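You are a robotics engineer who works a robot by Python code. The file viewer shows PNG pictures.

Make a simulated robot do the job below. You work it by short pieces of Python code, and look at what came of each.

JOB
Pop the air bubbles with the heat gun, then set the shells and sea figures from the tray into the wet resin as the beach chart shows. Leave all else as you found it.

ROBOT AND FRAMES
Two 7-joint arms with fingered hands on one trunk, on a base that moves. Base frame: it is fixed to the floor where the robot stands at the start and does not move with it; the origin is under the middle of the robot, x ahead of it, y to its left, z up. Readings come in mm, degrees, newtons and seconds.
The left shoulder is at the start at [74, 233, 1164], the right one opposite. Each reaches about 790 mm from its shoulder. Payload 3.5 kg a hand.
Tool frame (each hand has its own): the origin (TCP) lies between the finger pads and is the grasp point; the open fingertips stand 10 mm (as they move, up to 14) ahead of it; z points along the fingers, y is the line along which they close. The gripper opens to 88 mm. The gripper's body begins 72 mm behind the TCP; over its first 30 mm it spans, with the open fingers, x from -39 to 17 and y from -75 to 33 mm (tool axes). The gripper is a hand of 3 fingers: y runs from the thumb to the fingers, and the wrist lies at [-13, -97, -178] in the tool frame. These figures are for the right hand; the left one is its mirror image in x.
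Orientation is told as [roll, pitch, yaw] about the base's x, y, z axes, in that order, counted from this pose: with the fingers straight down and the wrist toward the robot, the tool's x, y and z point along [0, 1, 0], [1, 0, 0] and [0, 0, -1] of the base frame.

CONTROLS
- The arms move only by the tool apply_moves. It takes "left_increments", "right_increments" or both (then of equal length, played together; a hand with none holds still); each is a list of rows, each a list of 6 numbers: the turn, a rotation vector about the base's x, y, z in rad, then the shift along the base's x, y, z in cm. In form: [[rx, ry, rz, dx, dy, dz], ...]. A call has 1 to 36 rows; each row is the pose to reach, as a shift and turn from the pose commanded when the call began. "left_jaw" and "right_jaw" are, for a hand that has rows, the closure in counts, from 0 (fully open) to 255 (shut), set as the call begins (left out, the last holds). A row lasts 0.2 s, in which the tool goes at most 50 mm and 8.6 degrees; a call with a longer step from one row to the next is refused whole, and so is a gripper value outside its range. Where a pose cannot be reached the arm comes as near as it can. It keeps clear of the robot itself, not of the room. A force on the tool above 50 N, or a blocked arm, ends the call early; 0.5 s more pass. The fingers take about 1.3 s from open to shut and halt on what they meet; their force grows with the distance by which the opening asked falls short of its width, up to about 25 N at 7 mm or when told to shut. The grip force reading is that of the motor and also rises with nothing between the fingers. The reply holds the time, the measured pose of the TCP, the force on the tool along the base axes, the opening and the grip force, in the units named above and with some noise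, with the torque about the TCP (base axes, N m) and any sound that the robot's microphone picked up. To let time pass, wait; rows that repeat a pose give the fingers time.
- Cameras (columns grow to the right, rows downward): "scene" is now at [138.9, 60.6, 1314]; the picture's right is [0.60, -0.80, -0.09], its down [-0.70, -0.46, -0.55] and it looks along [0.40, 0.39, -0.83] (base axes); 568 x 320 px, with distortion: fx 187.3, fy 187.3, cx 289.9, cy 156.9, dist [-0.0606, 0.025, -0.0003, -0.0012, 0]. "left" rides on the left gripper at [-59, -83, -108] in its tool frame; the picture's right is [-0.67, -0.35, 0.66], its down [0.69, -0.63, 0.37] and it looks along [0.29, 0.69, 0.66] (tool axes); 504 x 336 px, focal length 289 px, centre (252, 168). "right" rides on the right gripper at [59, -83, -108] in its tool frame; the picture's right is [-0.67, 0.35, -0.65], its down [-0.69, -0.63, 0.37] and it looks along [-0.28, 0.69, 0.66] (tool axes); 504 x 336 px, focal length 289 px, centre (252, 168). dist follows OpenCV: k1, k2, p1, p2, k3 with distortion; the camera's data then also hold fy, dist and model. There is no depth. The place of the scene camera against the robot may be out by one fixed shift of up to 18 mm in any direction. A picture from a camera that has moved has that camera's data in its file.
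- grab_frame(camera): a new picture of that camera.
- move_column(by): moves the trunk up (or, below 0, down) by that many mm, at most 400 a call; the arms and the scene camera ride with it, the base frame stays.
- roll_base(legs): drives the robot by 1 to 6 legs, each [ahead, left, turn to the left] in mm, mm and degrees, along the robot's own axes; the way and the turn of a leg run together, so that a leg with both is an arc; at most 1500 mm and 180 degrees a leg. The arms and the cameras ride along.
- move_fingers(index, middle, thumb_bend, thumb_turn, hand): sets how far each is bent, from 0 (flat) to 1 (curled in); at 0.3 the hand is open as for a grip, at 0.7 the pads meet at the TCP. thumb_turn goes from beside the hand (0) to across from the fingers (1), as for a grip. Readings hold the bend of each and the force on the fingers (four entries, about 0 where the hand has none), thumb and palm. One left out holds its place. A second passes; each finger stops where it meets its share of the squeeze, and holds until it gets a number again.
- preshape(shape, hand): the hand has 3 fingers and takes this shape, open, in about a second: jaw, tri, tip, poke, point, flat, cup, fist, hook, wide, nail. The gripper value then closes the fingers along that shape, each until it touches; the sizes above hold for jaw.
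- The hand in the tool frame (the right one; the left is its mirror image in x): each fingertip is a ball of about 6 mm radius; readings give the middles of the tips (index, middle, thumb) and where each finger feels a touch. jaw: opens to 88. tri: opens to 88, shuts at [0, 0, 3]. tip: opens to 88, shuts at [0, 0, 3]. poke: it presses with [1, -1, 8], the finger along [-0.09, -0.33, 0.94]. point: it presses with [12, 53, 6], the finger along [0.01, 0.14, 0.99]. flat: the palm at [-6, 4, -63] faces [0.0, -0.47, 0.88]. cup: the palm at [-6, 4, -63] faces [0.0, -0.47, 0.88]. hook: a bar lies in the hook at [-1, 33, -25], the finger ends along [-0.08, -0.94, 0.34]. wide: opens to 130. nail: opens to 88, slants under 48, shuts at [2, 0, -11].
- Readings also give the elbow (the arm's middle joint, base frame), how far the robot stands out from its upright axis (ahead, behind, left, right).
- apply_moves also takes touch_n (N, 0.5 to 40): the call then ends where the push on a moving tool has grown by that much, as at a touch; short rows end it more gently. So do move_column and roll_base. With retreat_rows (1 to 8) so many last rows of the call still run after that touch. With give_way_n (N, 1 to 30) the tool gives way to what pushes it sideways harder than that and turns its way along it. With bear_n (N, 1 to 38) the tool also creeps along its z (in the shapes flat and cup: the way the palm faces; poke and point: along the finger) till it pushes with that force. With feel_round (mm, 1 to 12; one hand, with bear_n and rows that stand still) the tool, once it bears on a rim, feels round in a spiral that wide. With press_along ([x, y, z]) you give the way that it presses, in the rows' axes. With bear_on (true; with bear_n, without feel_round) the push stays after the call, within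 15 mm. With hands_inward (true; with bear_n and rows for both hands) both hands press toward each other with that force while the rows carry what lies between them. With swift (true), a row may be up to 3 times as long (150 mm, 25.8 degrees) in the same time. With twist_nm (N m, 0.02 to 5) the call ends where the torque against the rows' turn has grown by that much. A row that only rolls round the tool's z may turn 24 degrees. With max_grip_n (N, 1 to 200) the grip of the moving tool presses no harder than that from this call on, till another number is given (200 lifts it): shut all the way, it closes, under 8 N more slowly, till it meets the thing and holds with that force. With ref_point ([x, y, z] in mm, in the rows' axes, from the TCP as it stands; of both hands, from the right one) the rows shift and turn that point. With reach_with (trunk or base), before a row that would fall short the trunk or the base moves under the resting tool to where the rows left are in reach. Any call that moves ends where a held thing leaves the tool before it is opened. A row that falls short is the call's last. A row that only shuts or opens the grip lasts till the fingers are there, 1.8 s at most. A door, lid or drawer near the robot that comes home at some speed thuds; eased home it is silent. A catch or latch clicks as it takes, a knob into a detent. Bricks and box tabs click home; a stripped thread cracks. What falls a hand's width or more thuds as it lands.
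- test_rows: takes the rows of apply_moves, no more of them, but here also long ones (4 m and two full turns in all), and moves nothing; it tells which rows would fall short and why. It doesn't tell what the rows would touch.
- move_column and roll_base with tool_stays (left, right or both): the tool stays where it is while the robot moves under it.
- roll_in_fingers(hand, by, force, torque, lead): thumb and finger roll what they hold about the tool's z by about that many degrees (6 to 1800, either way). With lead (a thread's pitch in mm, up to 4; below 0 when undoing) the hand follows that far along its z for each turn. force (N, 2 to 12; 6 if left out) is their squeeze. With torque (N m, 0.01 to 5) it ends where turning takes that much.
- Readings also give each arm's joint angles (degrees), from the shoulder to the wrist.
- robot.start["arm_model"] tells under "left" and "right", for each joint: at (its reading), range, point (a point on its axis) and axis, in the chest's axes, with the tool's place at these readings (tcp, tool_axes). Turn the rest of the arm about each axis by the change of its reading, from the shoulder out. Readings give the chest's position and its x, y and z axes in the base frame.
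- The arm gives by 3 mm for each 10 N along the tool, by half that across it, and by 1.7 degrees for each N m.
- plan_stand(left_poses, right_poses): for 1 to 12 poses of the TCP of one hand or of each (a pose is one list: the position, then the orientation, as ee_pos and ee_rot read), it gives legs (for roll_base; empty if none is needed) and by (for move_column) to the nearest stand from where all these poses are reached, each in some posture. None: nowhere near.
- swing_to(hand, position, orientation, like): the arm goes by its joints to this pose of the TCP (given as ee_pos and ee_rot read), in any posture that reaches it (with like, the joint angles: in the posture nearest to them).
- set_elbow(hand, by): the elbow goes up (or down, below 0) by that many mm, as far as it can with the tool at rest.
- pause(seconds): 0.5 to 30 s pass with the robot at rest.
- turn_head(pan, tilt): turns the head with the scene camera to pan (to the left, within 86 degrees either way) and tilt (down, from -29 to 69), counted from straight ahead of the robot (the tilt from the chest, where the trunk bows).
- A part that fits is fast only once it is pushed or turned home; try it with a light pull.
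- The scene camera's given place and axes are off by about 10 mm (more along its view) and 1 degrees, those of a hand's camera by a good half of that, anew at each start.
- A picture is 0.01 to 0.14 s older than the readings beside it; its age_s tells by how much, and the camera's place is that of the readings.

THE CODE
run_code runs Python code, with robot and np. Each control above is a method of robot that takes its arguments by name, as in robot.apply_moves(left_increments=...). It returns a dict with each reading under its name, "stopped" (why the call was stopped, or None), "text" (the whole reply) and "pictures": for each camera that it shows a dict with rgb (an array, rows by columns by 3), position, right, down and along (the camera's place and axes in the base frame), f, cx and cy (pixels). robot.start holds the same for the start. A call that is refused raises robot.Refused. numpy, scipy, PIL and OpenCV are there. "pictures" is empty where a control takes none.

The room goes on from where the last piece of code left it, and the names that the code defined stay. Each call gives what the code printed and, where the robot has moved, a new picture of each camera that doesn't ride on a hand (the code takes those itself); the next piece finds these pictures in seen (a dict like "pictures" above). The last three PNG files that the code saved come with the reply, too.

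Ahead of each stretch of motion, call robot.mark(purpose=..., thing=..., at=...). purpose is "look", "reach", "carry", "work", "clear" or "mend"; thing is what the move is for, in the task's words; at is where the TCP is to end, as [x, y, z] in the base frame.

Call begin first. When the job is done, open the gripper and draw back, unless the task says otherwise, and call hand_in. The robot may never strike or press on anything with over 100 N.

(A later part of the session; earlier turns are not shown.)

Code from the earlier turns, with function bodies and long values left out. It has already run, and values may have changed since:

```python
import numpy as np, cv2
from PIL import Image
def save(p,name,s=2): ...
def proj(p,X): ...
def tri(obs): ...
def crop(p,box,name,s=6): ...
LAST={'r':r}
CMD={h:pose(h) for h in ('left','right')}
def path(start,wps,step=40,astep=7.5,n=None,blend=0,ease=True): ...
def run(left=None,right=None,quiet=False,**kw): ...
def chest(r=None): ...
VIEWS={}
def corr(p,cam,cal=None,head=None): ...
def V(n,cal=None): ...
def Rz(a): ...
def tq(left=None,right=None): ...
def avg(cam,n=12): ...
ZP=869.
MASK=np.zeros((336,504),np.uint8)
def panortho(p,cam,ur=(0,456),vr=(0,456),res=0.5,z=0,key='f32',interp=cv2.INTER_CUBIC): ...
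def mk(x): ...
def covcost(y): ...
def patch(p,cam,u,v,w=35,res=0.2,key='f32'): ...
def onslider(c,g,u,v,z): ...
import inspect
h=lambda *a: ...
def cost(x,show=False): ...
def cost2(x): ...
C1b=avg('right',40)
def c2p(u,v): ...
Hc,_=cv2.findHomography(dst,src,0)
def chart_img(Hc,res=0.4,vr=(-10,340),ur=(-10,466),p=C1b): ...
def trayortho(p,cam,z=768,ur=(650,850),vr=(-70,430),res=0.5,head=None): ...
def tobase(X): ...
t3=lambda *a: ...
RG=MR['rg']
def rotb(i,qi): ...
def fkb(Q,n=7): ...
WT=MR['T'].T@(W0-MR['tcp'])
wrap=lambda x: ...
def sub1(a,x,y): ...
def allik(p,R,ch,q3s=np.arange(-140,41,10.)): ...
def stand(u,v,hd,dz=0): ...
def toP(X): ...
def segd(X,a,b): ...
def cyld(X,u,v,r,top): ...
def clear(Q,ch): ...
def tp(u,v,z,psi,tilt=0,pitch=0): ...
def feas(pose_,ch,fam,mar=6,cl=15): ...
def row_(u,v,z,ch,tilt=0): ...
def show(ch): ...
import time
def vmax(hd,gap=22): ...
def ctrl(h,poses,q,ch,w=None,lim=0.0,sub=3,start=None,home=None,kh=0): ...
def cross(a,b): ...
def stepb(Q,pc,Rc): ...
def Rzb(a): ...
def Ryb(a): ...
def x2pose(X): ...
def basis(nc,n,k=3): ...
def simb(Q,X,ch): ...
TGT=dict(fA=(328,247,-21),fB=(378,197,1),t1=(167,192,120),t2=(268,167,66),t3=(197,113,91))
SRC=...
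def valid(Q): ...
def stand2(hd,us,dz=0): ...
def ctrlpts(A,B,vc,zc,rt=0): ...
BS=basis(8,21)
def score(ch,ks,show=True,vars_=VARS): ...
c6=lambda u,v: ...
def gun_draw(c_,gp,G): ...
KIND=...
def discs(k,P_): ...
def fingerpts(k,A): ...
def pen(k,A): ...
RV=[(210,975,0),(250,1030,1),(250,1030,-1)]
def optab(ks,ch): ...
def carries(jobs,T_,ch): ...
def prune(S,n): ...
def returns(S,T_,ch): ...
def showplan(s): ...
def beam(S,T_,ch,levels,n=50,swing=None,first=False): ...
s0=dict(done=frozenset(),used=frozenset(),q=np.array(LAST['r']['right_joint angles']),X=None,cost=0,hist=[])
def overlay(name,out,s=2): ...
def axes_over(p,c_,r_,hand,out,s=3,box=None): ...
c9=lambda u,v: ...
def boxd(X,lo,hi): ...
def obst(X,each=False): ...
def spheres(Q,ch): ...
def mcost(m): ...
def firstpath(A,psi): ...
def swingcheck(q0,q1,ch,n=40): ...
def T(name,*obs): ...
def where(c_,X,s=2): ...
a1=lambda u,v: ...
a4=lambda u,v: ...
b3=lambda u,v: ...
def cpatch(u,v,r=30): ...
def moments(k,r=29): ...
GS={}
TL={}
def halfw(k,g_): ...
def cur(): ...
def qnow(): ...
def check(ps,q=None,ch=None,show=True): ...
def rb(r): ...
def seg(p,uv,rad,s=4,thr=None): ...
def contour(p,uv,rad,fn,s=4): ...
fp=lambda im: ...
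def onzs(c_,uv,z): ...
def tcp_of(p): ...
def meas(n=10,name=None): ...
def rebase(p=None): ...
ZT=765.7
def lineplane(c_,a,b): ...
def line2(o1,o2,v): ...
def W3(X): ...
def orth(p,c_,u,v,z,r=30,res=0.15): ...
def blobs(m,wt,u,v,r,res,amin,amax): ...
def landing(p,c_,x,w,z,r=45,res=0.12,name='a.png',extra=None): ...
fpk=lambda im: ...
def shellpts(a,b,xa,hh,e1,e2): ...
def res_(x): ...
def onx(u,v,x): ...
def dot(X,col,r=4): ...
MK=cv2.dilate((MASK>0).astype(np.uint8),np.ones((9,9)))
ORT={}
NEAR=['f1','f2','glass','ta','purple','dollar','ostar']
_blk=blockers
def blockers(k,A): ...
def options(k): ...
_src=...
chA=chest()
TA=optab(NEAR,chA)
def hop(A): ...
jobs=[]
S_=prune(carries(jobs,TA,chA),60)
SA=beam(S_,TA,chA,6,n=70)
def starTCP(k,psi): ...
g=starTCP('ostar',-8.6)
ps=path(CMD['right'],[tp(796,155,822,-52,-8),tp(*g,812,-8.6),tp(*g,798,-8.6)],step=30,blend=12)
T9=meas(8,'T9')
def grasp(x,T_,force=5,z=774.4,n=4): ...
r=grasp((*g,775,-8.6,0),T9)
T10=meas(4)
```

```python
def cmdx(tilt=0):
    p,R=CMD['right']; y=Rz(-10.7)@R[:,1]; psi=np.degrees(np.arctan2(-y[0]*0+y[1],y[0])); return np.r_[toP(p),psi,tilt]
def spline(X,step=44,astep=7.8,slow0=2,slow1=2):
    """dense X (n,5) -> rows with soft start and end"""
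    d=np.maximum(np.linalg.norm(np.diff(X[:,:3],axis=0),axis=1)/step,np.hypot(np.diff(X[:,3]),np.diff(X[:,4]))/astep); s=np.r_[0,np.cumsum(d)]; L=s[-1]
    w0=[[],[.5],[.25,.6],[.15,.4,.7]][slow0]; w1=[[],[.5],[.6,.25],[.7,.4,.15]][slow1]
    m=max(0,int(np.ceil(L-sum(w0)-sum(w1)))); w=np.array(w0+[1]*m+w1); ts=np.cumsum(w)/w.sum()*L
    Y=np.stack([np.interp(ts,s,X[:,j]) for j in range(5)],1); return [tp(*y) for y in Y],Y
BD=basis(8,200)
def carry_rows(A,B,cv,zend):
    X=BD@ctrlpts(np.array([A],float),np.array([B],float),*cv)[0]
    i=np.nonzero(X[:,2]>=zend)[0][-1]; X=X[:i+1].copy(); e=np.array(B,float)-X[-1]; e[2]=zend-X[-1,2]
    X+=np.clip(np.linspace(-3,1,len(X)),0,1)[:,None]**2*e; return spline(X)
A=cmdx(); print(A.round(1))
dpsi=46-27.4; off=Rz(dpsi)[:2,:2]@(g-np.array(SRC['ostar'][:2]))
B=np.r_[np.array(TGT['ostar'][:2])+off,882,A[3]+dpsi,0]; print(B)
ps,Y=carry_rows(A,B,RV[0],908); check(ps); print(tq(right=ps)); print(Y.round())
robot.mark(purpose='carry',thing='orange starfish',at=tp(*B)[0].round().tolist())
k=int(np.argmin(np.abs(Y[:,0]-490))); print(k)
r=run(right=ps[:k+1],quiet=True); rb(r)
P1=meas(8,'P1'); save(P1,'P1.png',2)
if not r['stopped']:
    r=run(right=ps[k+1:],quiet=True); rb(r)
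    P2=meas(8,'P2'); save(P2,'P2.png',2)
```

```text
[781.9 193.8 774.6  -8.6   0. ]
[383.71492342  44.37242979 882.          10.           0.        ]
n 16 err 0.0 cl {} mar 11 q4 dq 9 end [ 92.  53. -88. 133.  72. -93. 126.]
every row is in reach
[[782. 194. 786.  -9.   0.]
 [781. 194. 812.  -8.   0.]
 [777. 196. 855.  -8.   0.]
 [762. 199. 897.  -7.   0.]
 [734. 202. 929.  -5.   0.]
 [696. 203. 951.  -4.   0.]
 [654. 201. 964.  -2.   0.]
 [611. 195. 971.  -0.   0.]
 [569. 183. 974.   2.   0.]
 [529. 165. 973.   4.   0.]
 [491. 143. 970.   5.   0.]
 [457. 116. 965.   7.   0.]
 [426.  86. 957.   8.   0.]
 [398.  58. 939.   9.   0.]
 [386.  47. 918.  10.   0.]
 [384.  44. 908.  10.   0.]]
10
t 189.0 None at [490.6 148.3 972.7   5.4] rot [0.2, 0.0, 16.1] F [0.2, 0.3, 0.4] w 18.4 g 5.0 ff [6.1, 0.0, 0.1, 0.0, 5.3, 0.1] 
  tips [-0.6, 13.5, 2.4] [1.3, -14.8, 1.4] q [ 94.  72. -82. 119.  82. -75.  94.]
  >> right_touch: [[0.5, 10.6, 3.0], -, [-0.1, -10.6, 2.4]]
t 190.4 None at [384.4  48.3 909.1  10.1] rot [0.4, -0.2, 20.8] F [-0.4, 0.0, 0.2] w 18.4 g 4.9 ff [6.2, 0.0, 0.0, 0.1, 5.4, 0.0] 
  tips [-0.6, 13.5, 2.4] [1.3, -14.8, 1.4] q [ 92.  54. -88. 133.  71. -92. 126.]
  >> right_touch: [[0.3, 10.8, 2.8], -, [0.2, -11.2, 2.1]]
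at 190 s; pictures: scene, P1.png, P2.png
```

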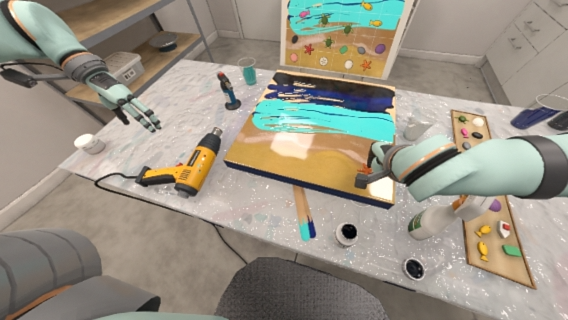

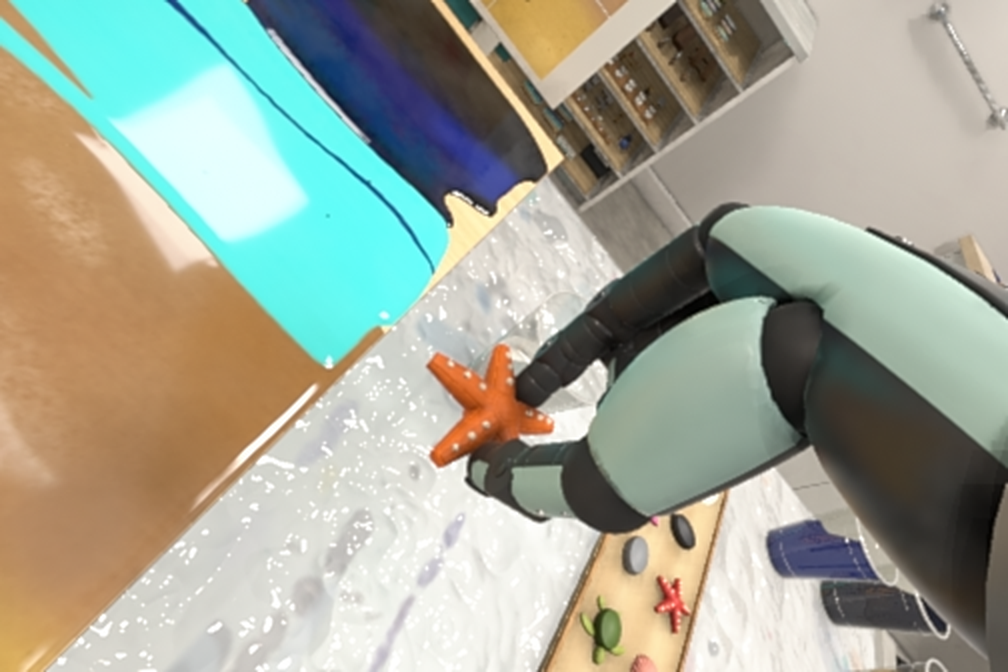

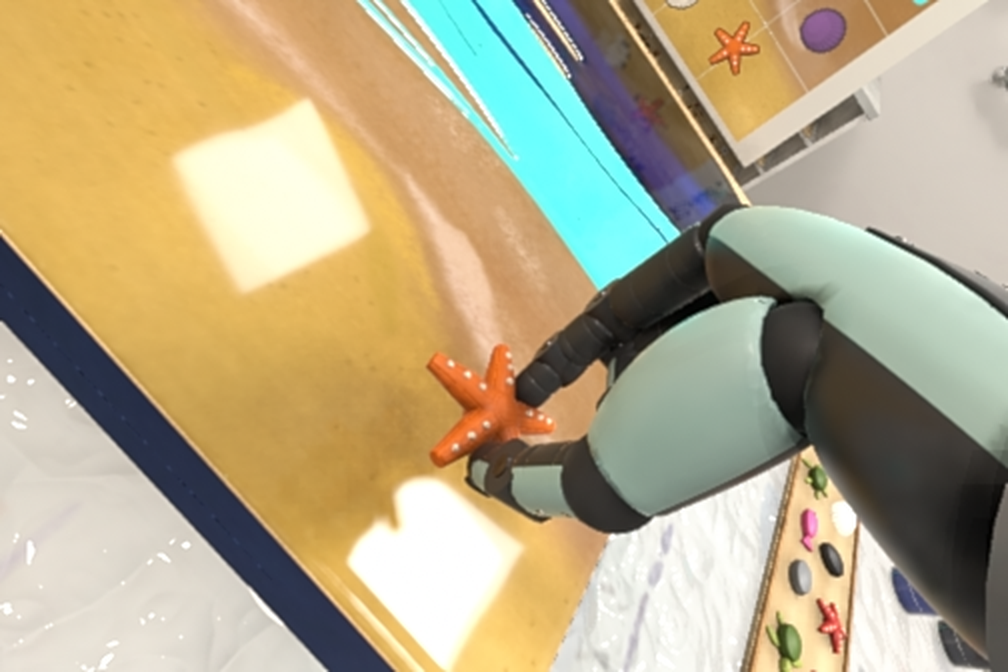

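```python
def handmask(p):
    m=(MASK>0).copy(); m[165:240,205:300]=True; m[215:275,225:330]=True; m[100:200,255:400]|=np.fliplr(np.tri(100,145,30,dtype=bool)); return cv2.dilate(m.astype(np.uint8),np.ones((9,9)))
def portho(nm):
    p_=VIEWS[nm]['p']; o_=panortho(p_,'right',(0,456),(0,456),0.5); mk=MK if nm[0] in 'ABC' else handmask(p_)
    ok=panortho(dict(p_,f32=(1-mk).astype(np.float32)),'right',(0,456),(0,456),0.5,interp=cv2.INTER_LINEAR)>0.99; ORT[nm]=(o_,ok)
def hpf(o_): g_=np.log(np.maximum(o_,5)); return np.clip(cv2.GaussianBlur(g_,(0,0),1.5)-cv2.GaussianBlur(g_,(0,0),8),-.08,.08).astype(np.float32)
def match(n1,n2,half=36,srch=14,thr=0.62,stepp=30):
    a,oa=ORT[n1]; b,ob=ORT[n2]; ha,hb=hpf(a),hpf(b); out=[]; c1,c2=V(n1),V(n2)
    for y in range(half+srch,912-half-srch,stepp):
        for x in range(half+srch,912-half-srch,stepp):
            sl=np.s_[y-half:y+half,x-half:x+half]; s2=np.s_[y-half-srch:y+half+srch,x-half-srch:x+half+srch]
            if not(oa[sl].all() and ob[s2].all()) or (a[sl].min(2)>215).any() or (b[sl].min(2)>215).any(): continue
            cc=cv2.matchTemplate(hb[s2],ha[sl],cv2.TM_CCOEFF_NORMED); j,i=np.unravel_index(cc.argmax(),cc.shape)
            if cc[j,i]<thr or min(i,j)<2 or max(i,j)>2*srch-2: continue
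            Hs=-np.array([[cc[j,i+2]+cc[j,i-2]-2*cc[j,i],(cc[j+2,i+2]+cc[j-2,i-2]-cc[j+2,i-2]-cc[j-2,i+2])/4],[0,cc[j+2,i]+cc[j-2,i]-2*cc[j,i]]]); Hs[1,0]=Hs[0,1]; w,e=np.linalg.eigh(Hs)
            if w[0]<0.02: continue
            d=np.linalg.solve(Hs/4,[(cc[j,i+1]-cc[j,i-1])/2,(cc[j+1,i]-cc[j-1,i])/2])
            X1=np.array([(x-.5)*.5,456-(y-.5)*.5,ZP]); X2=X1+[(i-srch+d[0])*.5,-(j-srch+d[1])*.5,0]
            out.append([(n1,*proj(c1,W3(X1))[0]),(n2,*proj(c2,W3(X2))[0])])
    return out
for nm in ('P1','P2'): portho(nm)
MT={}
for a,b in (('P1','P2'),('P2','A1'),('P2','A4'),('P2','B1'),('P2','A2'),('P1','A1'),('P1','A4'),('P1','A2'),('P1','B1'),('A1','A4'),('A1','B1'),('A2','B1'),('A4','B1'),('A3','B1'),('A3','A2'),('A1','A2')):
    m=match(a,b); MT[(a,b)]=m
    if m:
        Z=[tri([(V(n),u,v) for n,u,v in t]) for t in m]; zz=np.array([z[0][2] for z in Z]); print(a,b,len(m),'z',np.median(zz).round(1),zz.std().round(1),'miss',np.median([z[1][0] for z in Z]))
Image.fromarray(np.hstack([np.clip(hpf(ORT[n][0])[400:,400:].mean(2)*1600+128,0,255).astype(np.uint8) for n in ('P2','A1','P1')])).save('a.png')
crop(P2,(165,160,290,290),'b.png',8)
```

```text
P2 A1 27 z 870.1 0.2 miss 0.4
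P2 A4 8 z 869.7 0.2 miss 0.6
P2 B1 10 z 869.2 3.0 miss 0.1
P2 A2 3 z 870.6 0.3 miss 1.0
P1 A1 6 z 871.5 0.6 miss 0.25
P1 A4 9 z 869.7 0.5 miss 0.1
P1 A2 12 z 871.3 0.6 miss 0.5
P1 B1 2 z 868.8 0.7 miss 0.5
A1 A4 23 z 870.7 0.6 miss 0.5
A1 B1 25 z 870.4 0.2 miss 0.5
A2 B1 52 z 870.8 1.1 miss 1.0
A4 B1 36 z 870.2 0.4 miss 0.7
A3 B1 59 z 870.3 1.1 miss 0.1
A3 A2 13 z 869.6 1.4 miss 0.9
A1 A2 13 z 873.5 1.2 miss 0.2
at 190 s; pictures: a.png, b.png
```

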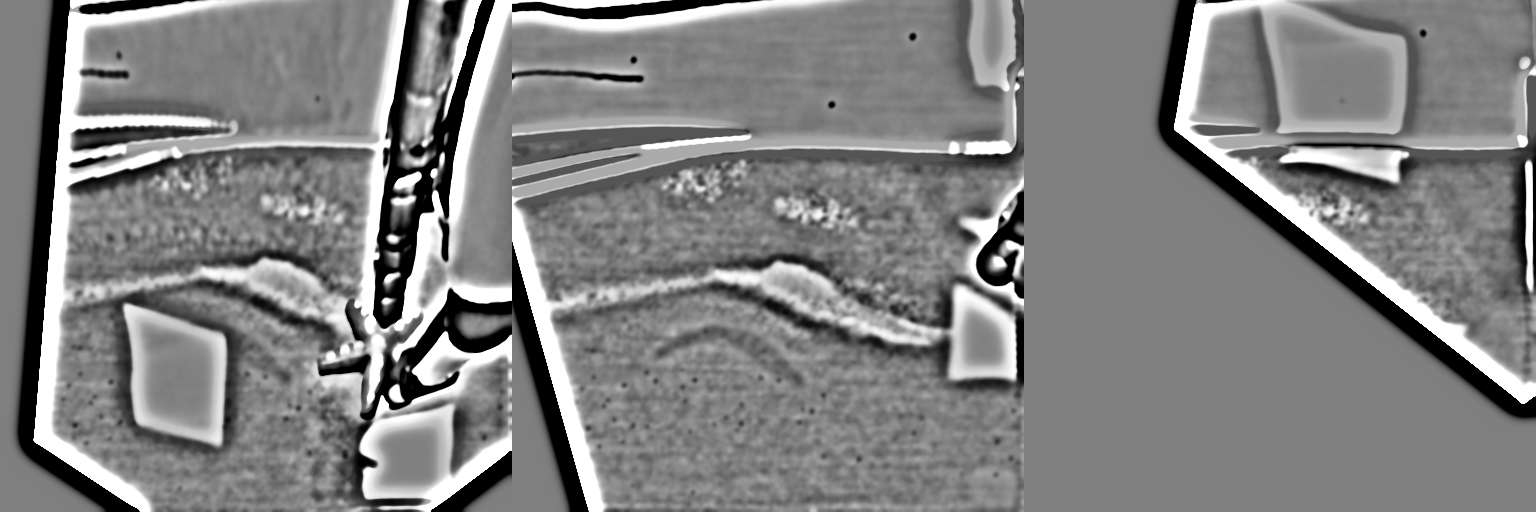

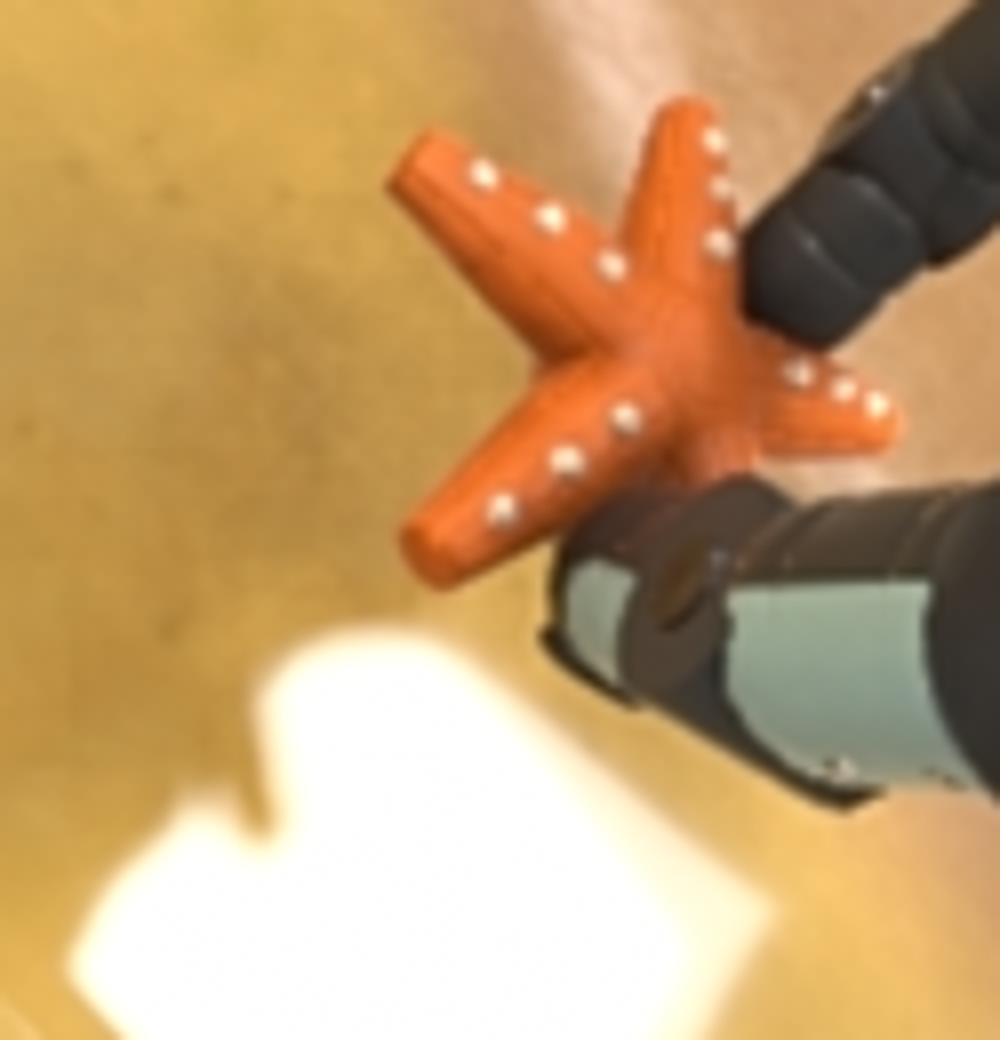

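```python
ZR=870.2
def chartpatch(u,v,r,res):
    us=np.arange(u-r,u+r,res); vs=np.arange(v+r,v-r,-res); U_,V_=np.meshgrid(us,vs); q=cv2.perspectiveTransform(np.stack([U_,V_],-1).astype(np.float32),Hc)
    return cv2.remap(C1b['f32'],q[...,0],q[...,1],cv2.INTER_CUBIC)
def preview(p,c_,k,B,zitem,r=45,res=0.15,name='a.png'):
    """how the held piece would lie, next to the chart"""
    P0_,R0_=p['tcp']; P1_,R1_=tp(*B); dR=R1_@R0_.T; c2=dict(c_); c2['position']=P1_+dR@(c_['position']-P0_)
    for a in ('right','down','along'): c2[a]=dR@c_[a]
    u,v=TGT[k][:2]; a=orth(p,c2,u,v,B[2]-9.5+zitem,r,res); b=chartpatch(u,v,r,res); im=np.clip(np.hstack([a,0.5*a+0.5*b]),0,255).astype(np.uint8)
    n=a.shape[0]//2
    for x in (n,3*n): cv2.drawMarker(im,(x,n),(255,0,0),0,14,1)
    Image.fromarray(im).save(name)
preview(P2,V('P2'),'ostar',B,5)
o_=np.clip(orth(P2,V('P2'),380,60,ZR,90,0.25),0,255).astype(np.uint8); cv2.line(o_,(0,int(150/.25)),(720,int(150/.25)),(255,0,0),1); cv2.line(o_,(int((456-290)/.25),0),(int((456-290)/.25),720),(255,0,0),1); Image.fromarray(o_).save('b.png')
print(toP(P2['tcp'][0]))
```

```text
[383.14910504  48.5241518  908.43167573]
at 190 s; pictures: a.png, b.png
```

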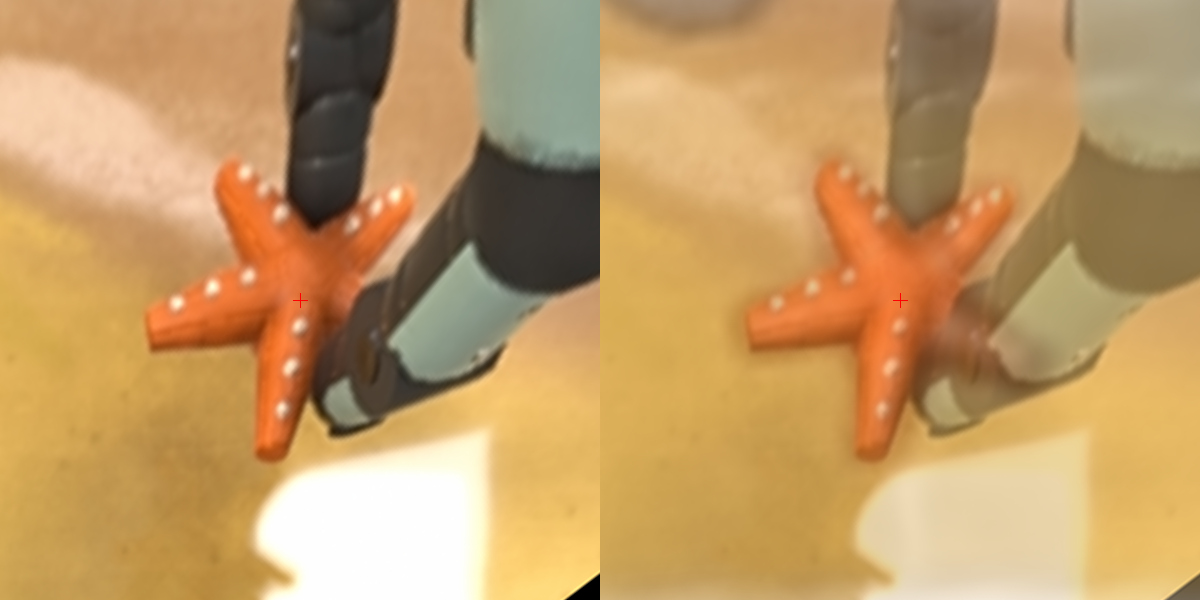

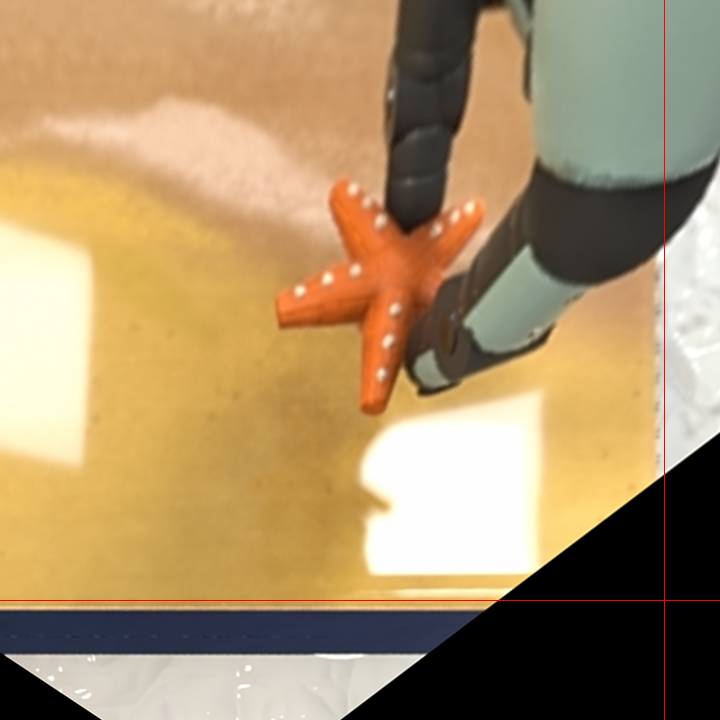

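```python
OFFP=np.array([-1,-1.5,0,0,0])
def jaw(w): return int(round(255*(1-(w-0.5)/88)))
def lower(B,T_,z=882.0):
    rebase(T_); x=np.array(B,float)+OFFP; x[2]=z; pre=x.copy(); pre[2]=z+8
    r=run(right=path(CMD['right'],[tp(*pre),tp(*x)],step=5,ease=False),touch_n=1.2,quiet=True); rb(r); return r
r=lower(B,P2)
P3=meas(6); print(toP(P3['tcp'][0]).round(1)); crop(P3,(190,150,300,270),'a.png',8)
r=run(right=[CMD['right']],right_jaw=jaw(34),quiet=True); rb(r)
P4=meas(6); print(toP(P4['tcp'][0]).round(1)); crop(P4,(190,150,300,270),'b.png',8)
```

```text
t 192.7 None at [383.1  42.1 882.   10.1] rot [0.4, -0.2, 20.8] F [-0.4, 0.4, -0.1] w 18.4 g 5.1 ff [6.3, 0.0, 0.0, 0.0, 5.5, 0.0] 
  tips [-0.6, 13.5, 2.4] [1.3, -14.8, 1.4] q [ 88.  52. -90. 132.  66. -93. 128.]
  >> right_touch: [[-0.1, 11.3, 2.4], -, [0.1, -11.0, 2.2]]
[382.1  41.8 882.2]
t 194.2 None at [383.1  42.1 882.   10.1] rot [0.4, -0.2, 20.8] F [0.1, -0.2, -0.4] w 34.1 g 0.2 ff [0.0, 0.0, 0.0, 0.0, 0.1, 0.0] 
  tips [0.7, 21.8, 3.1] [0.2, -23.2, 2.0] q [ 88.  52. -90. 132.  66. -93. 128.]
[382.2  41.9 882.2]
at 194 s; pictures: scene, a.png, b.png
```

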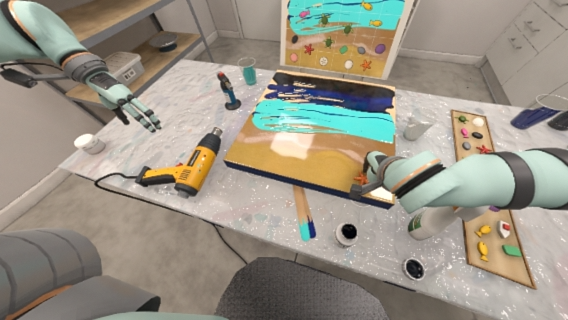

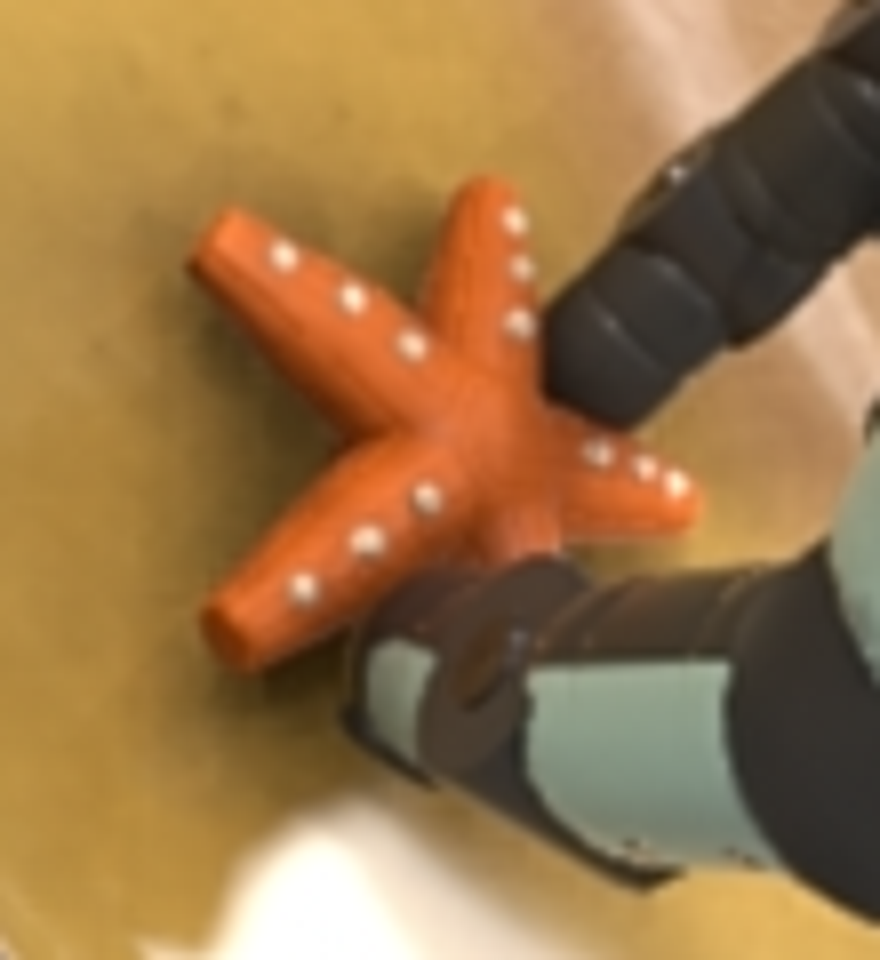

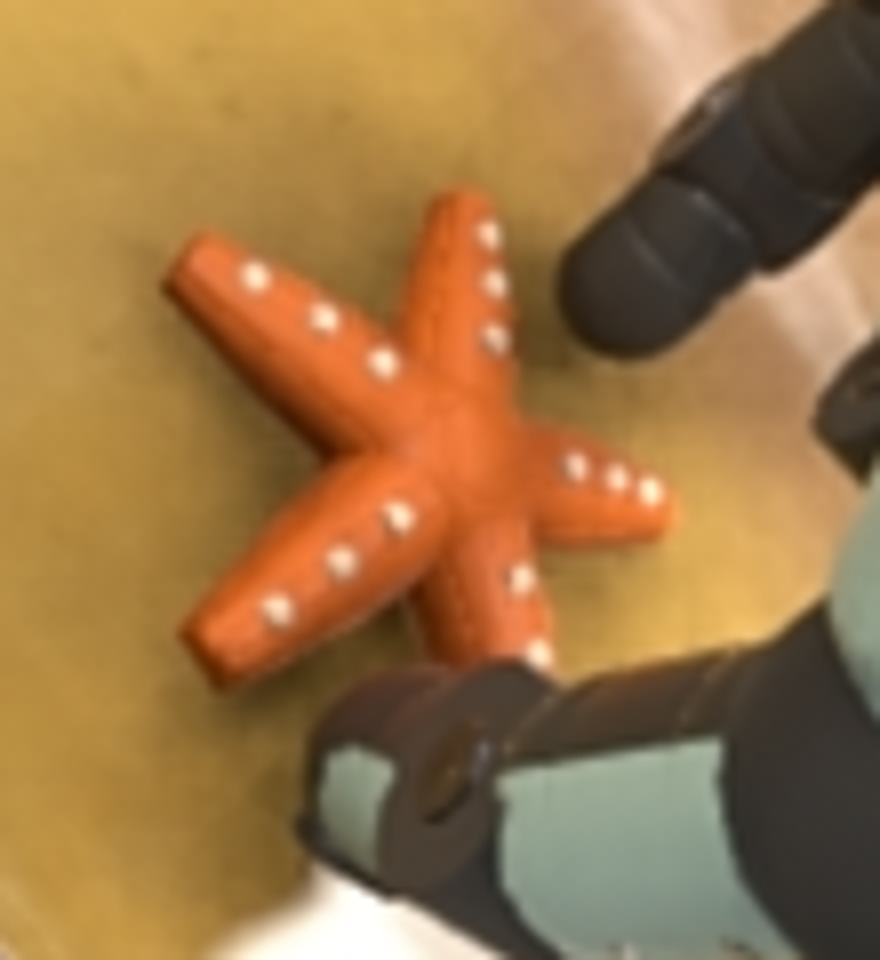

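```python
DONE={'ostar'}; USED={'ostar'}
def return_rows(A,B,rv,zend=798):
    X=(BD@ctrlpts(np.array([A],float),np.array([B],float),*rv)[0])[::-1]
    i=np.nonzero(X[:,2]>=zend+8)[0][-1]; X=X[:i+1].copy(); e=np.array(A,float)-X[-1]; e[2]=0
    X+=np.clip(np.linspace(-3,1,len(X)),0,1)[:,None]**2*e; last=np.array(A,float); last[2]=zend
    return spline(np.r_[X,[last]])
def best_return(A,B,nextB=None,vars_=None):
    out=[]
    for rv in (vars_ or RV+[(170,975,0),(210,1000,-1),(210,1000,1)]):
        X=(BS@ctrlpts(np.array([A],float),np.array([B],float),*rv))[:,::-1]; Qe,m=simb(qnow()[None],X,chest()); c=mcost(m)[0]; s='%s c %.0f cl %.0f mar %.0f'%(rv,c,m['cl'][0],m['mar'][0])
        if nextB is not None:
            c2=[mcost(simb(Qe,BS@ctrlpts(np.array([A],float),np.array([nextB],float),*cv),chest())[1])[0] for cv in RV]; c+=min(c2); s+=' then %s'%np.round(c2)
        out.append((c,rv,s))
    out.sort(key=lambda t:t[0]); print(out[0][2]); return out[0][1]
def gpoint(k,dx=0,dy=0): u,v,h_=SRC[k]; return np.array([u,v])+Rz(h_)[:2,:2]@[dx,dy]
def target(k,t,A,sym=360,near=None):
    d=TGT[t][2]-SRC[k][2]; near=0 if near is None else near-A[3]; d=(d-near+sym/2)%sym-sym/2+near
    off=Rz(d)[:2,:2]@(np.array(A[:2])-SRC[k][:2]); return np.r_[np.array(TGT[t][:2])+off,881.3,A[3]+d,A[4]]
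A=np.r_[gpoint('ta',-4.5),775,85.4,0]; Bn=target('ta','t2',A); print(A.round(1),Bn.round(1))
Bc=cmdx(); rv=best_return(A,Bc,Bn); ps,Y=return_rows(A,Bc,rv); check(ps); print(tq(right=ps))
```

```text
[718.9 116.7 775.   85.4   0. ] [265.8 163.1 881.3  66.    0. ]
(250, 1030, -1) c 20 cl 96 mar 11 then [   18. 10000.    23.]
n 20 err 0.0 cl {'panel': 68} mar 11 q5 dq 19 end [ 52.  71. -59.  64. 152. -82. -73.]
every row is in reach
at 194 s; pictures: scene
```

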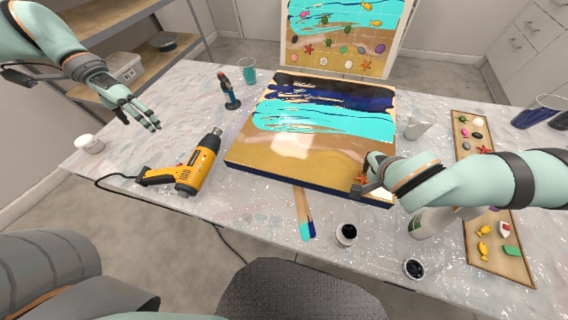

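```python
robot.mark(purpose='reach',thing='turtle',at=tp(*A)[0].round().tolist())
r=run(right=ps,quiet=True); rb(r)
T11=meas(8,'T11'); print(toP(T11['tcp'][0]).round(1)); save(T11,'T11.png',2)
landing(T11,V('T11'),A,r['right_width'],770);
S13=avg('scene',16); crop(S13,(330,140,410,210),'b.png',10)
```

```text
t 199.0 None at [718.3 116.3 798.3  85.3] rot [0.1, -0.3, 96.0] F [0.2, -1.3, 0.4] w 34.3 g 0.1 ff [0.0, 0.0, 0.0, 0.0, 0.0, 0.0] 
  tips [0.7, 21.8, 3.1] [0.2, -23.2, 2.0] q [ 50.  72. -56.  66. 151. -83. -72.]
[719.3 116.8 798. ]
at 199 s; pictures: scene, T11.png, a.png, b.png
```

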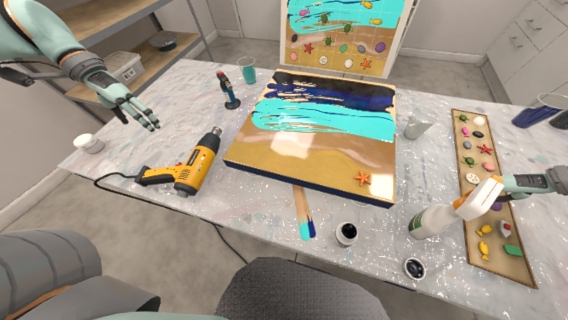

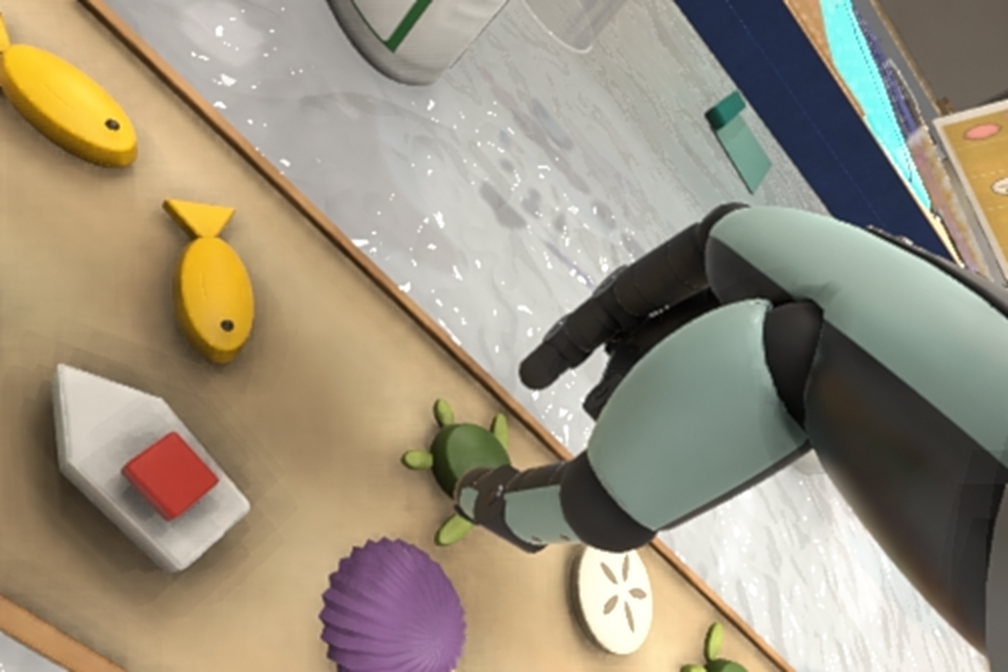

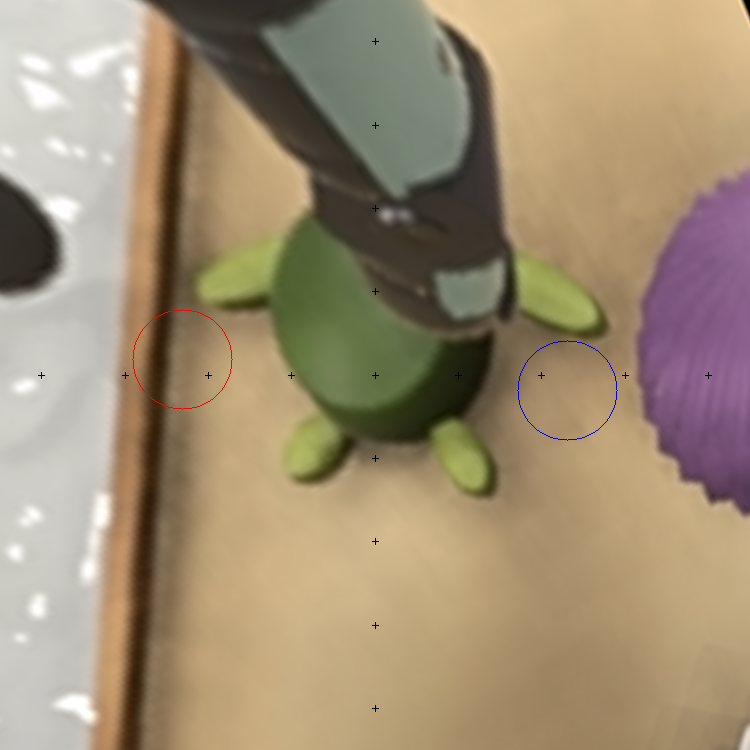

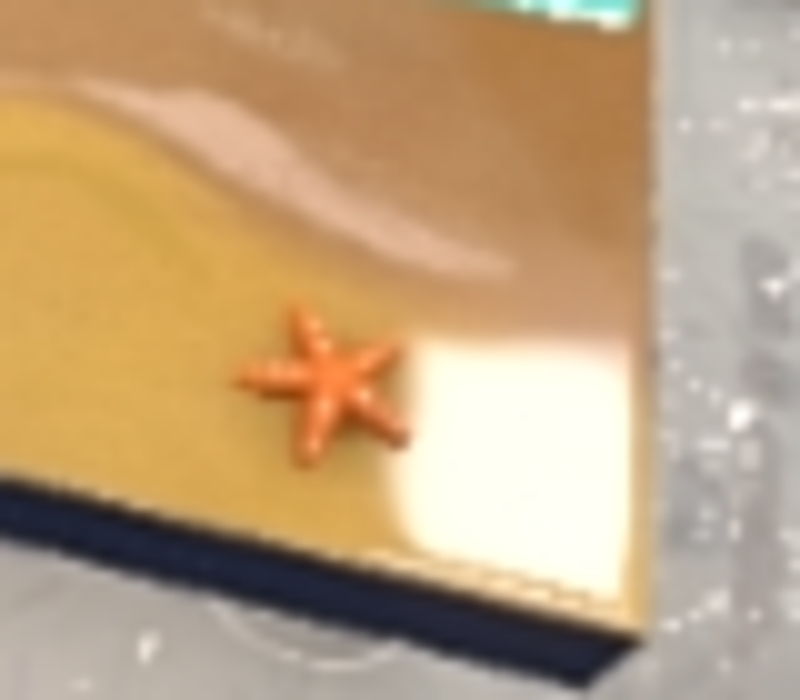

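```python
def grasp(x,T_,force=5,z=774.4,n=4,w=None):
    rebase(T_); x=list(x); pre=list(x); pre[2]=z+12; x[2]=z; kw={} if w is None else dict(right_jaw=jaw(w))
    r=run(right=path(CMD['right'],[tp(*pre),tp(*x)],step=5,ease=False),touch_n=1.2,quiet=True,**kw); rb(r)
    if r['stopped'] and cur()[2]>z+2.5: print('TOUCHED HIGH, not closing'); return r
    p_,R_=CMD['right']
    r=run(right=[(p_+[0,0,0.2],R_)]*n,right_jaw=255,max_grip_n=force,quiet=True); rb(r); return r
SRC['ta']=(720.8,121.8,85.4); A=np.r_[gpoint('ta',-4.3),775,85.4,0]
r=grasp(A,T11,z=775.2,w=30.5)
T12=meas(4); print(toP(T12['tcp'][0]).round(1)); crop(T12,(190,140,330,300),'a.png',6)
```

```text
resync right
t 200.9 stopped in row 5 (right hand): the force on the tool changed by as much as was asked; the commanded pose now lies on the row's line, as far along as the tool got at [720.3 118.2 776.3  85.3] rot [0.1, -0.3, 96.0] F [-0.7, 0.6, 0.9] w 29.6 g 0.1 ff [0.0, 0.1, 0.0, 0.0, 1.1, 0.0] 
  tips [0.1, 21.0, 2.7] [0.0, -21.6, 2.7] q [ 49.  69. -56.  62. 150. -83. -75.]
  >> right_touch: [-, -, [2.8, -25.0, 9.8]]
t 202.5 None at [721.3 117.4 777.8  85.3] rot [0.1, -0.3, 96.0] F [1.2, 0.4, -0.5] w 17.3 g 2.2 ff [2.9, 0.0, 0.0, 0.0, 2.7, 0.0] 
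  tips [-0.1, 13.7, 2.6] [-0.8, -16.0, 4.0] q [ 49.  69. -56.  62. 150. -83. -75.]
  >> right_touch: [[-0.7, 9.7, 3.8], -, [-1.1, -11.4, 3.5]]
[721.7 117.3 776.4]
at 203 s; pictures: scene, a.png
```

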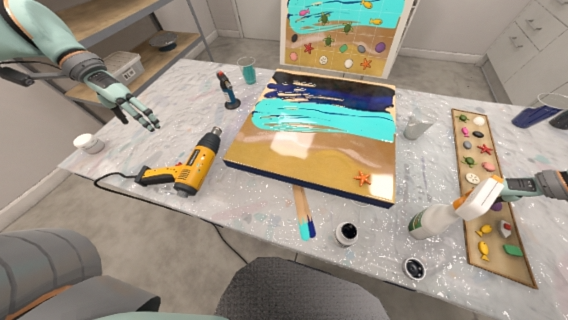

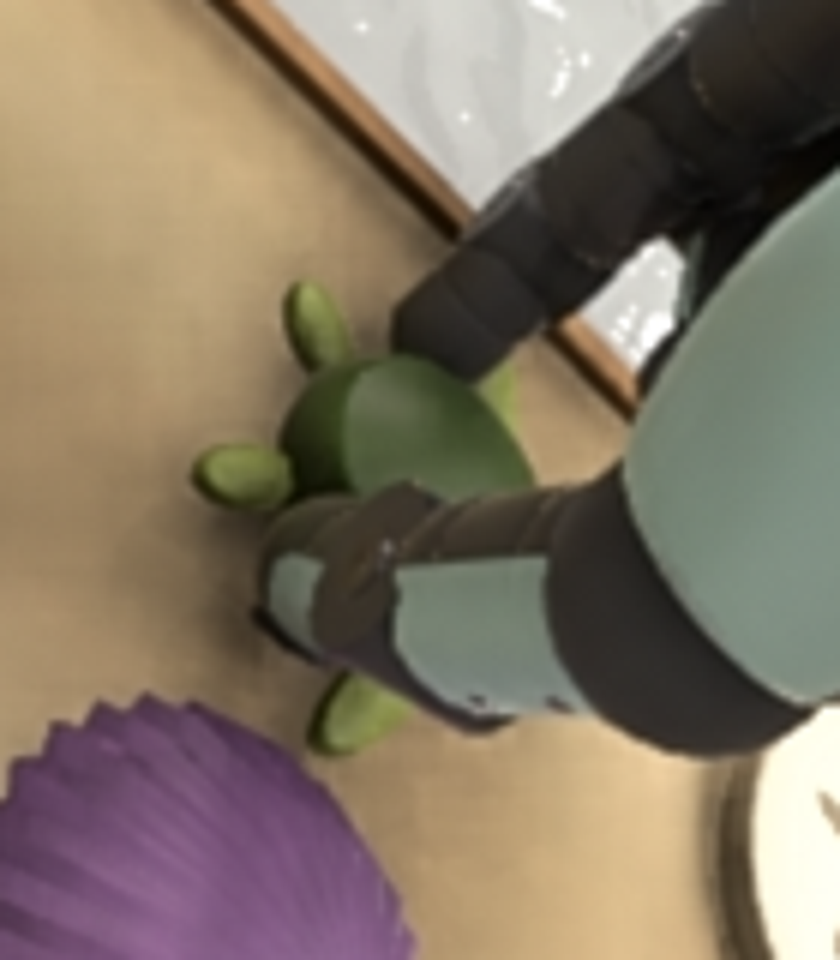

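```python
ZOFF=0.5*(cur()[2]+toP(T12['tcp'][0])[2])-ZT; print(ZOFF)
SRC.update(tc=(745,466,84),white=(797,463,62),pfish=(741,395.5,91),black=(782,390,0),grey=(737,329,82),rstar=(790,325,89))
GS.update(tc=[0,180,-39,-141,-90,39,141],tb=[0,180,-39,-141,39,141]); TL.update(tc=[0,-15,15,-28,28],white=[0,-15,15,-28,28],pfish=[0,-12,12,-22,22],scallop=[0,-15,15],tb=[0],black=[0,-15,15],grey=[0,-15,15])
def score2(ch,ks):
    Qs=[];Xs=[];Is=[]
    for k in ks:
        cache={}
        for t,A_,B_ in options(k):
            p,R=tp(*B_)
            if np.linalg.norm(ch[1].T@(p+R@WT-ch[0])-[45,-232,25])>595: continue
            if A_ not in cache:
                p,R=tp(*A_); Q=allik(p,R,ch,np.arange(-130,-9,20.)) if np.linalg.norm(ch[1].T@(p+R@WT-ch[0])-[45,-232,25])<600 else []
                Q=Q[valid(Q)] if len(Q) else Q; cache[A_]=Q[clear(Q,ch)>22] if len(Q) else Q
            Q=cache[A_]
            for vi,vr in enumerate(RV if len(Q) else []):
                Qs.append(Q); Xs.append(np.repeat(BS@ctrlpts(np.array([A_],float),np.array([B_],float),*vr),len(Q),0)); Is+=[(k,t,A_,B_,vi)]*len(Q)
    res={}
    if Qs:
        Q=np.concatenate(Qs); Qe,m=simb(Q,np.concatenate(Xs),ch); c=mcost(m)
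        for j in np.nonzero(c<60)[0]:
            k,t,A_,B_,vi=Is[j]; g_=abs(wrap(A_[3]-SRC[k][2])); cc=c[j]+0.12*abs(A_[4])+(0 if KIND[k]!='tur' or g_<1 or g_>179 else 10 if abs(g_-90)<1 else 5)
            key=(k,t,'+' if Q[j,5]>0 else '-')
            if key not in res or res[key][0]>cc: res[key]=(round(cc),round(A_[3]),round(B_[3]),A_[4])
    return res
t0=time.time()
for hd,us,dz in ((35,560,-30),(42,605,-50),(42,660,-50),(42,720,-50),(30,720,-80),(42,780,-50)):
    st=stand2(hd,us,dz); res=score2(stand(*st),['tb','tc','white','scallop']); print((hd,us,dz),np.round(st[:2]))
    for k in ('tb','tc','white','scallop'): print('    ',k,{a[1]+a[2]:b for a,b in sorted(res.items()) if a[0]==k})
print(time.time()-t0)
```

```text
11.379604229759707
(35, 560, -30) [ 422. -409.]
     tb {'t1+': (21, -86, -240, 0), 't1-': (28, -86, 120, 0), 't2+': (21, 94, 246, 0), 't2-': (22, -86, 66, 0), 't3+': (24, 94, 271, 0), 't3-': (24, -86, 91, 0)}
     tc {}
     white {}
     scallop {'scallop+': (21, 88, 131, 0)}
(42, 605, -50) [ 500. -408.]
     tb {'t1+': (27, -125, -279, 0), 't2+': (21, -86, 66, 0), 't2-': (26, -47, 105, 0), 't3+': (24, 94, 271, 0), 't3-': (31, -47, 130, 0)}
     tc {'t1+': (27, -57, -21, 15), 't1-': (29, -57, -21, 15), 't2+': (26, -57, -75, 15), 't2-': (29, -6, -24, -15), 't3+': (27, -57, -50, 15), 't3-': (29, -6, 1, 0)}
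     white {}
     scallop {'scallop+': (21, 88, 131, 0)}
(42, 660, -50) [ 555. -408.]
     tb {'t1+': (27, -125, -279, 0), 't2+': (21, -86, 66, 0), 't2-': (26, -47, 105, 0), 't3+': (29, 133, 310, 0), 't3-': (35, -47, 130, 0)}
     tc {'t1+': (27, -57, -21, 15), 't1-': (28, -57, -21, 15), 't2+': (25, -57, -75, 15), 't2-': (27, -6, -24, 0), 't3+': (27, -57, -50, 15), 't3-': (29, -6, 1, 0)}
     white {'white+': (32, 62, 263, -28)}
     scallop {'scallop+': (24, 88, 131, -15)}
(42, 720, -50) [ 615. -408.]
     tb {'t2+': (21, -86, 66, 0), 't2-': (26, -47, 105, 0), 't3+': (25, -86, -269, 0)}
     tc {'t1+': (30, -6, 30, 0), 't1-': (29, 45, 81, -28), 't2+': (27, -6, -24, 0), 't2-': (25, 45, 27, -15), 't3+': (29, -6, 1, 0), 't3-': (26, 45, 52, -15)}
     white {}
     scallop {}
(30, 720, -80) [ 577. -408.]
     tb {'t2+': (23, -86, 66, 0), 't2-': (33, -47, 105, 0), 't3+': (25, -86, -269, 0)}
     tc {'t1+': (31, 45, 81, -15), 't1-': (29, 45, 81, -28), 't2+': (27, -6, -24, 0), 't2-': (24, 45, 27, -15), 't3+': (29, -6, 1, 0), 't3-': (26, 45, 52, -15)}
     white {'white-': (25, 62, 83, -28)}
     scallop {}
(42, 780, -50) [ 675. -408.]
     tb {'t2+': (25, -86, 66, 0), 't2-': (35, -47, 105, 0), 't3+': (25, -86, -269, 0)}
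     tc {'t2+': (30, -6, -24, 15), 't2-': (24, 45, 27, -15), 't3+': (33, -6, 1, 15), 't3-': (26, 45, 52, -15)}
     white {'white-': (27, 62, 83, -28)}
     scallop {}
7.199860095977783
at 203 s; pictures: none, as the robot has not moved
```

```python
CV=RV+[(170,975,0),(210,1000,-1),(210,1000,1),(160,1000,1)]
def best_carry(A,B,vars_=None):
    out=[]
    for cv in (vars_ or CV):
        Qe,m=simb(qnow()[None],BS@ctrlpts(np.array([A],float),np.array([B],float),*cv),chest()); out.append((mcost(m)[0],cv,'%s c %.0f cl %.0f mar %.0f'%(cv,mcost(m)[0],m['cl'][0],m['mar'][0])))
    out.sort(key=lambda t:t[0]); print(out[0][2]); return out[0][1]
def carry(k,t,thing,Agrasp,zoff,sym=360,near=None,tilt=0,go=True,vars_=None):
    A=cmdx(tilt); Ag=np.array(Agrasp,float); Ag[3]=A[3]; B=target(k,t,Ag,sym,near); B[2]=ZR+zoff+1.0
    cv=best_carry(A,B,vars_); ps,Y=carry_rows(A,B+OFFP,cv,B[2]+24); Q=check(ps); msg=tq(right=ps); print(msg,B.round(1))
    if go and msg.startswith('every') and clear(Q,chest()).min()>28:
        robot.mark(purpose='carry',thing=thing,at=tp(*B)[0].round().tolist())
        r=run(right=ps,quiet=True); rb(r); return B,meas(6)
    return B,None
B,P5=carry('ta','t3','turtle',A,ZOFF,near=91)
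if P5: print(toP(P5['tcp'][0]).round(1)); save(P5,'P5.png',2); preview(P5,corr(P5,'right'),'t3',B,4-(ZOFF-9.5))
```

```text
(210, 975, 0) c 29 cl 41 mar 7
n 19 err 0.0 cl {'bottle': 55} mar 7 q5 dq 7 end [ 90.  24. -74.  78. 115. -60.  -9.]
every row is in reach [197.3 108.9 882.6  90.9   0. ]
t 206.8 None at [194.5 107.3 905.8  90.8] rot [0.1, 0.1, 101.5] F [0.0, 0.7, 0.8] w 14.6 g 2.7 ff [3.0, 0.1, 0.1, 0.0, 2.9, 0.0] 
  tips [0.1, 13.1, 4.5] [-0.1, -15.6, 1.5] q [ 87.  24. -70.  79. 111. -64.  -6.]
  >> right_touch: [[-0.8, 10.3, 5.0], -, [-1.7, -9.9, 4.5]]
[194.9 105.7 905.9]
at 207 s; pictures: scene, P5.png, a.png
```

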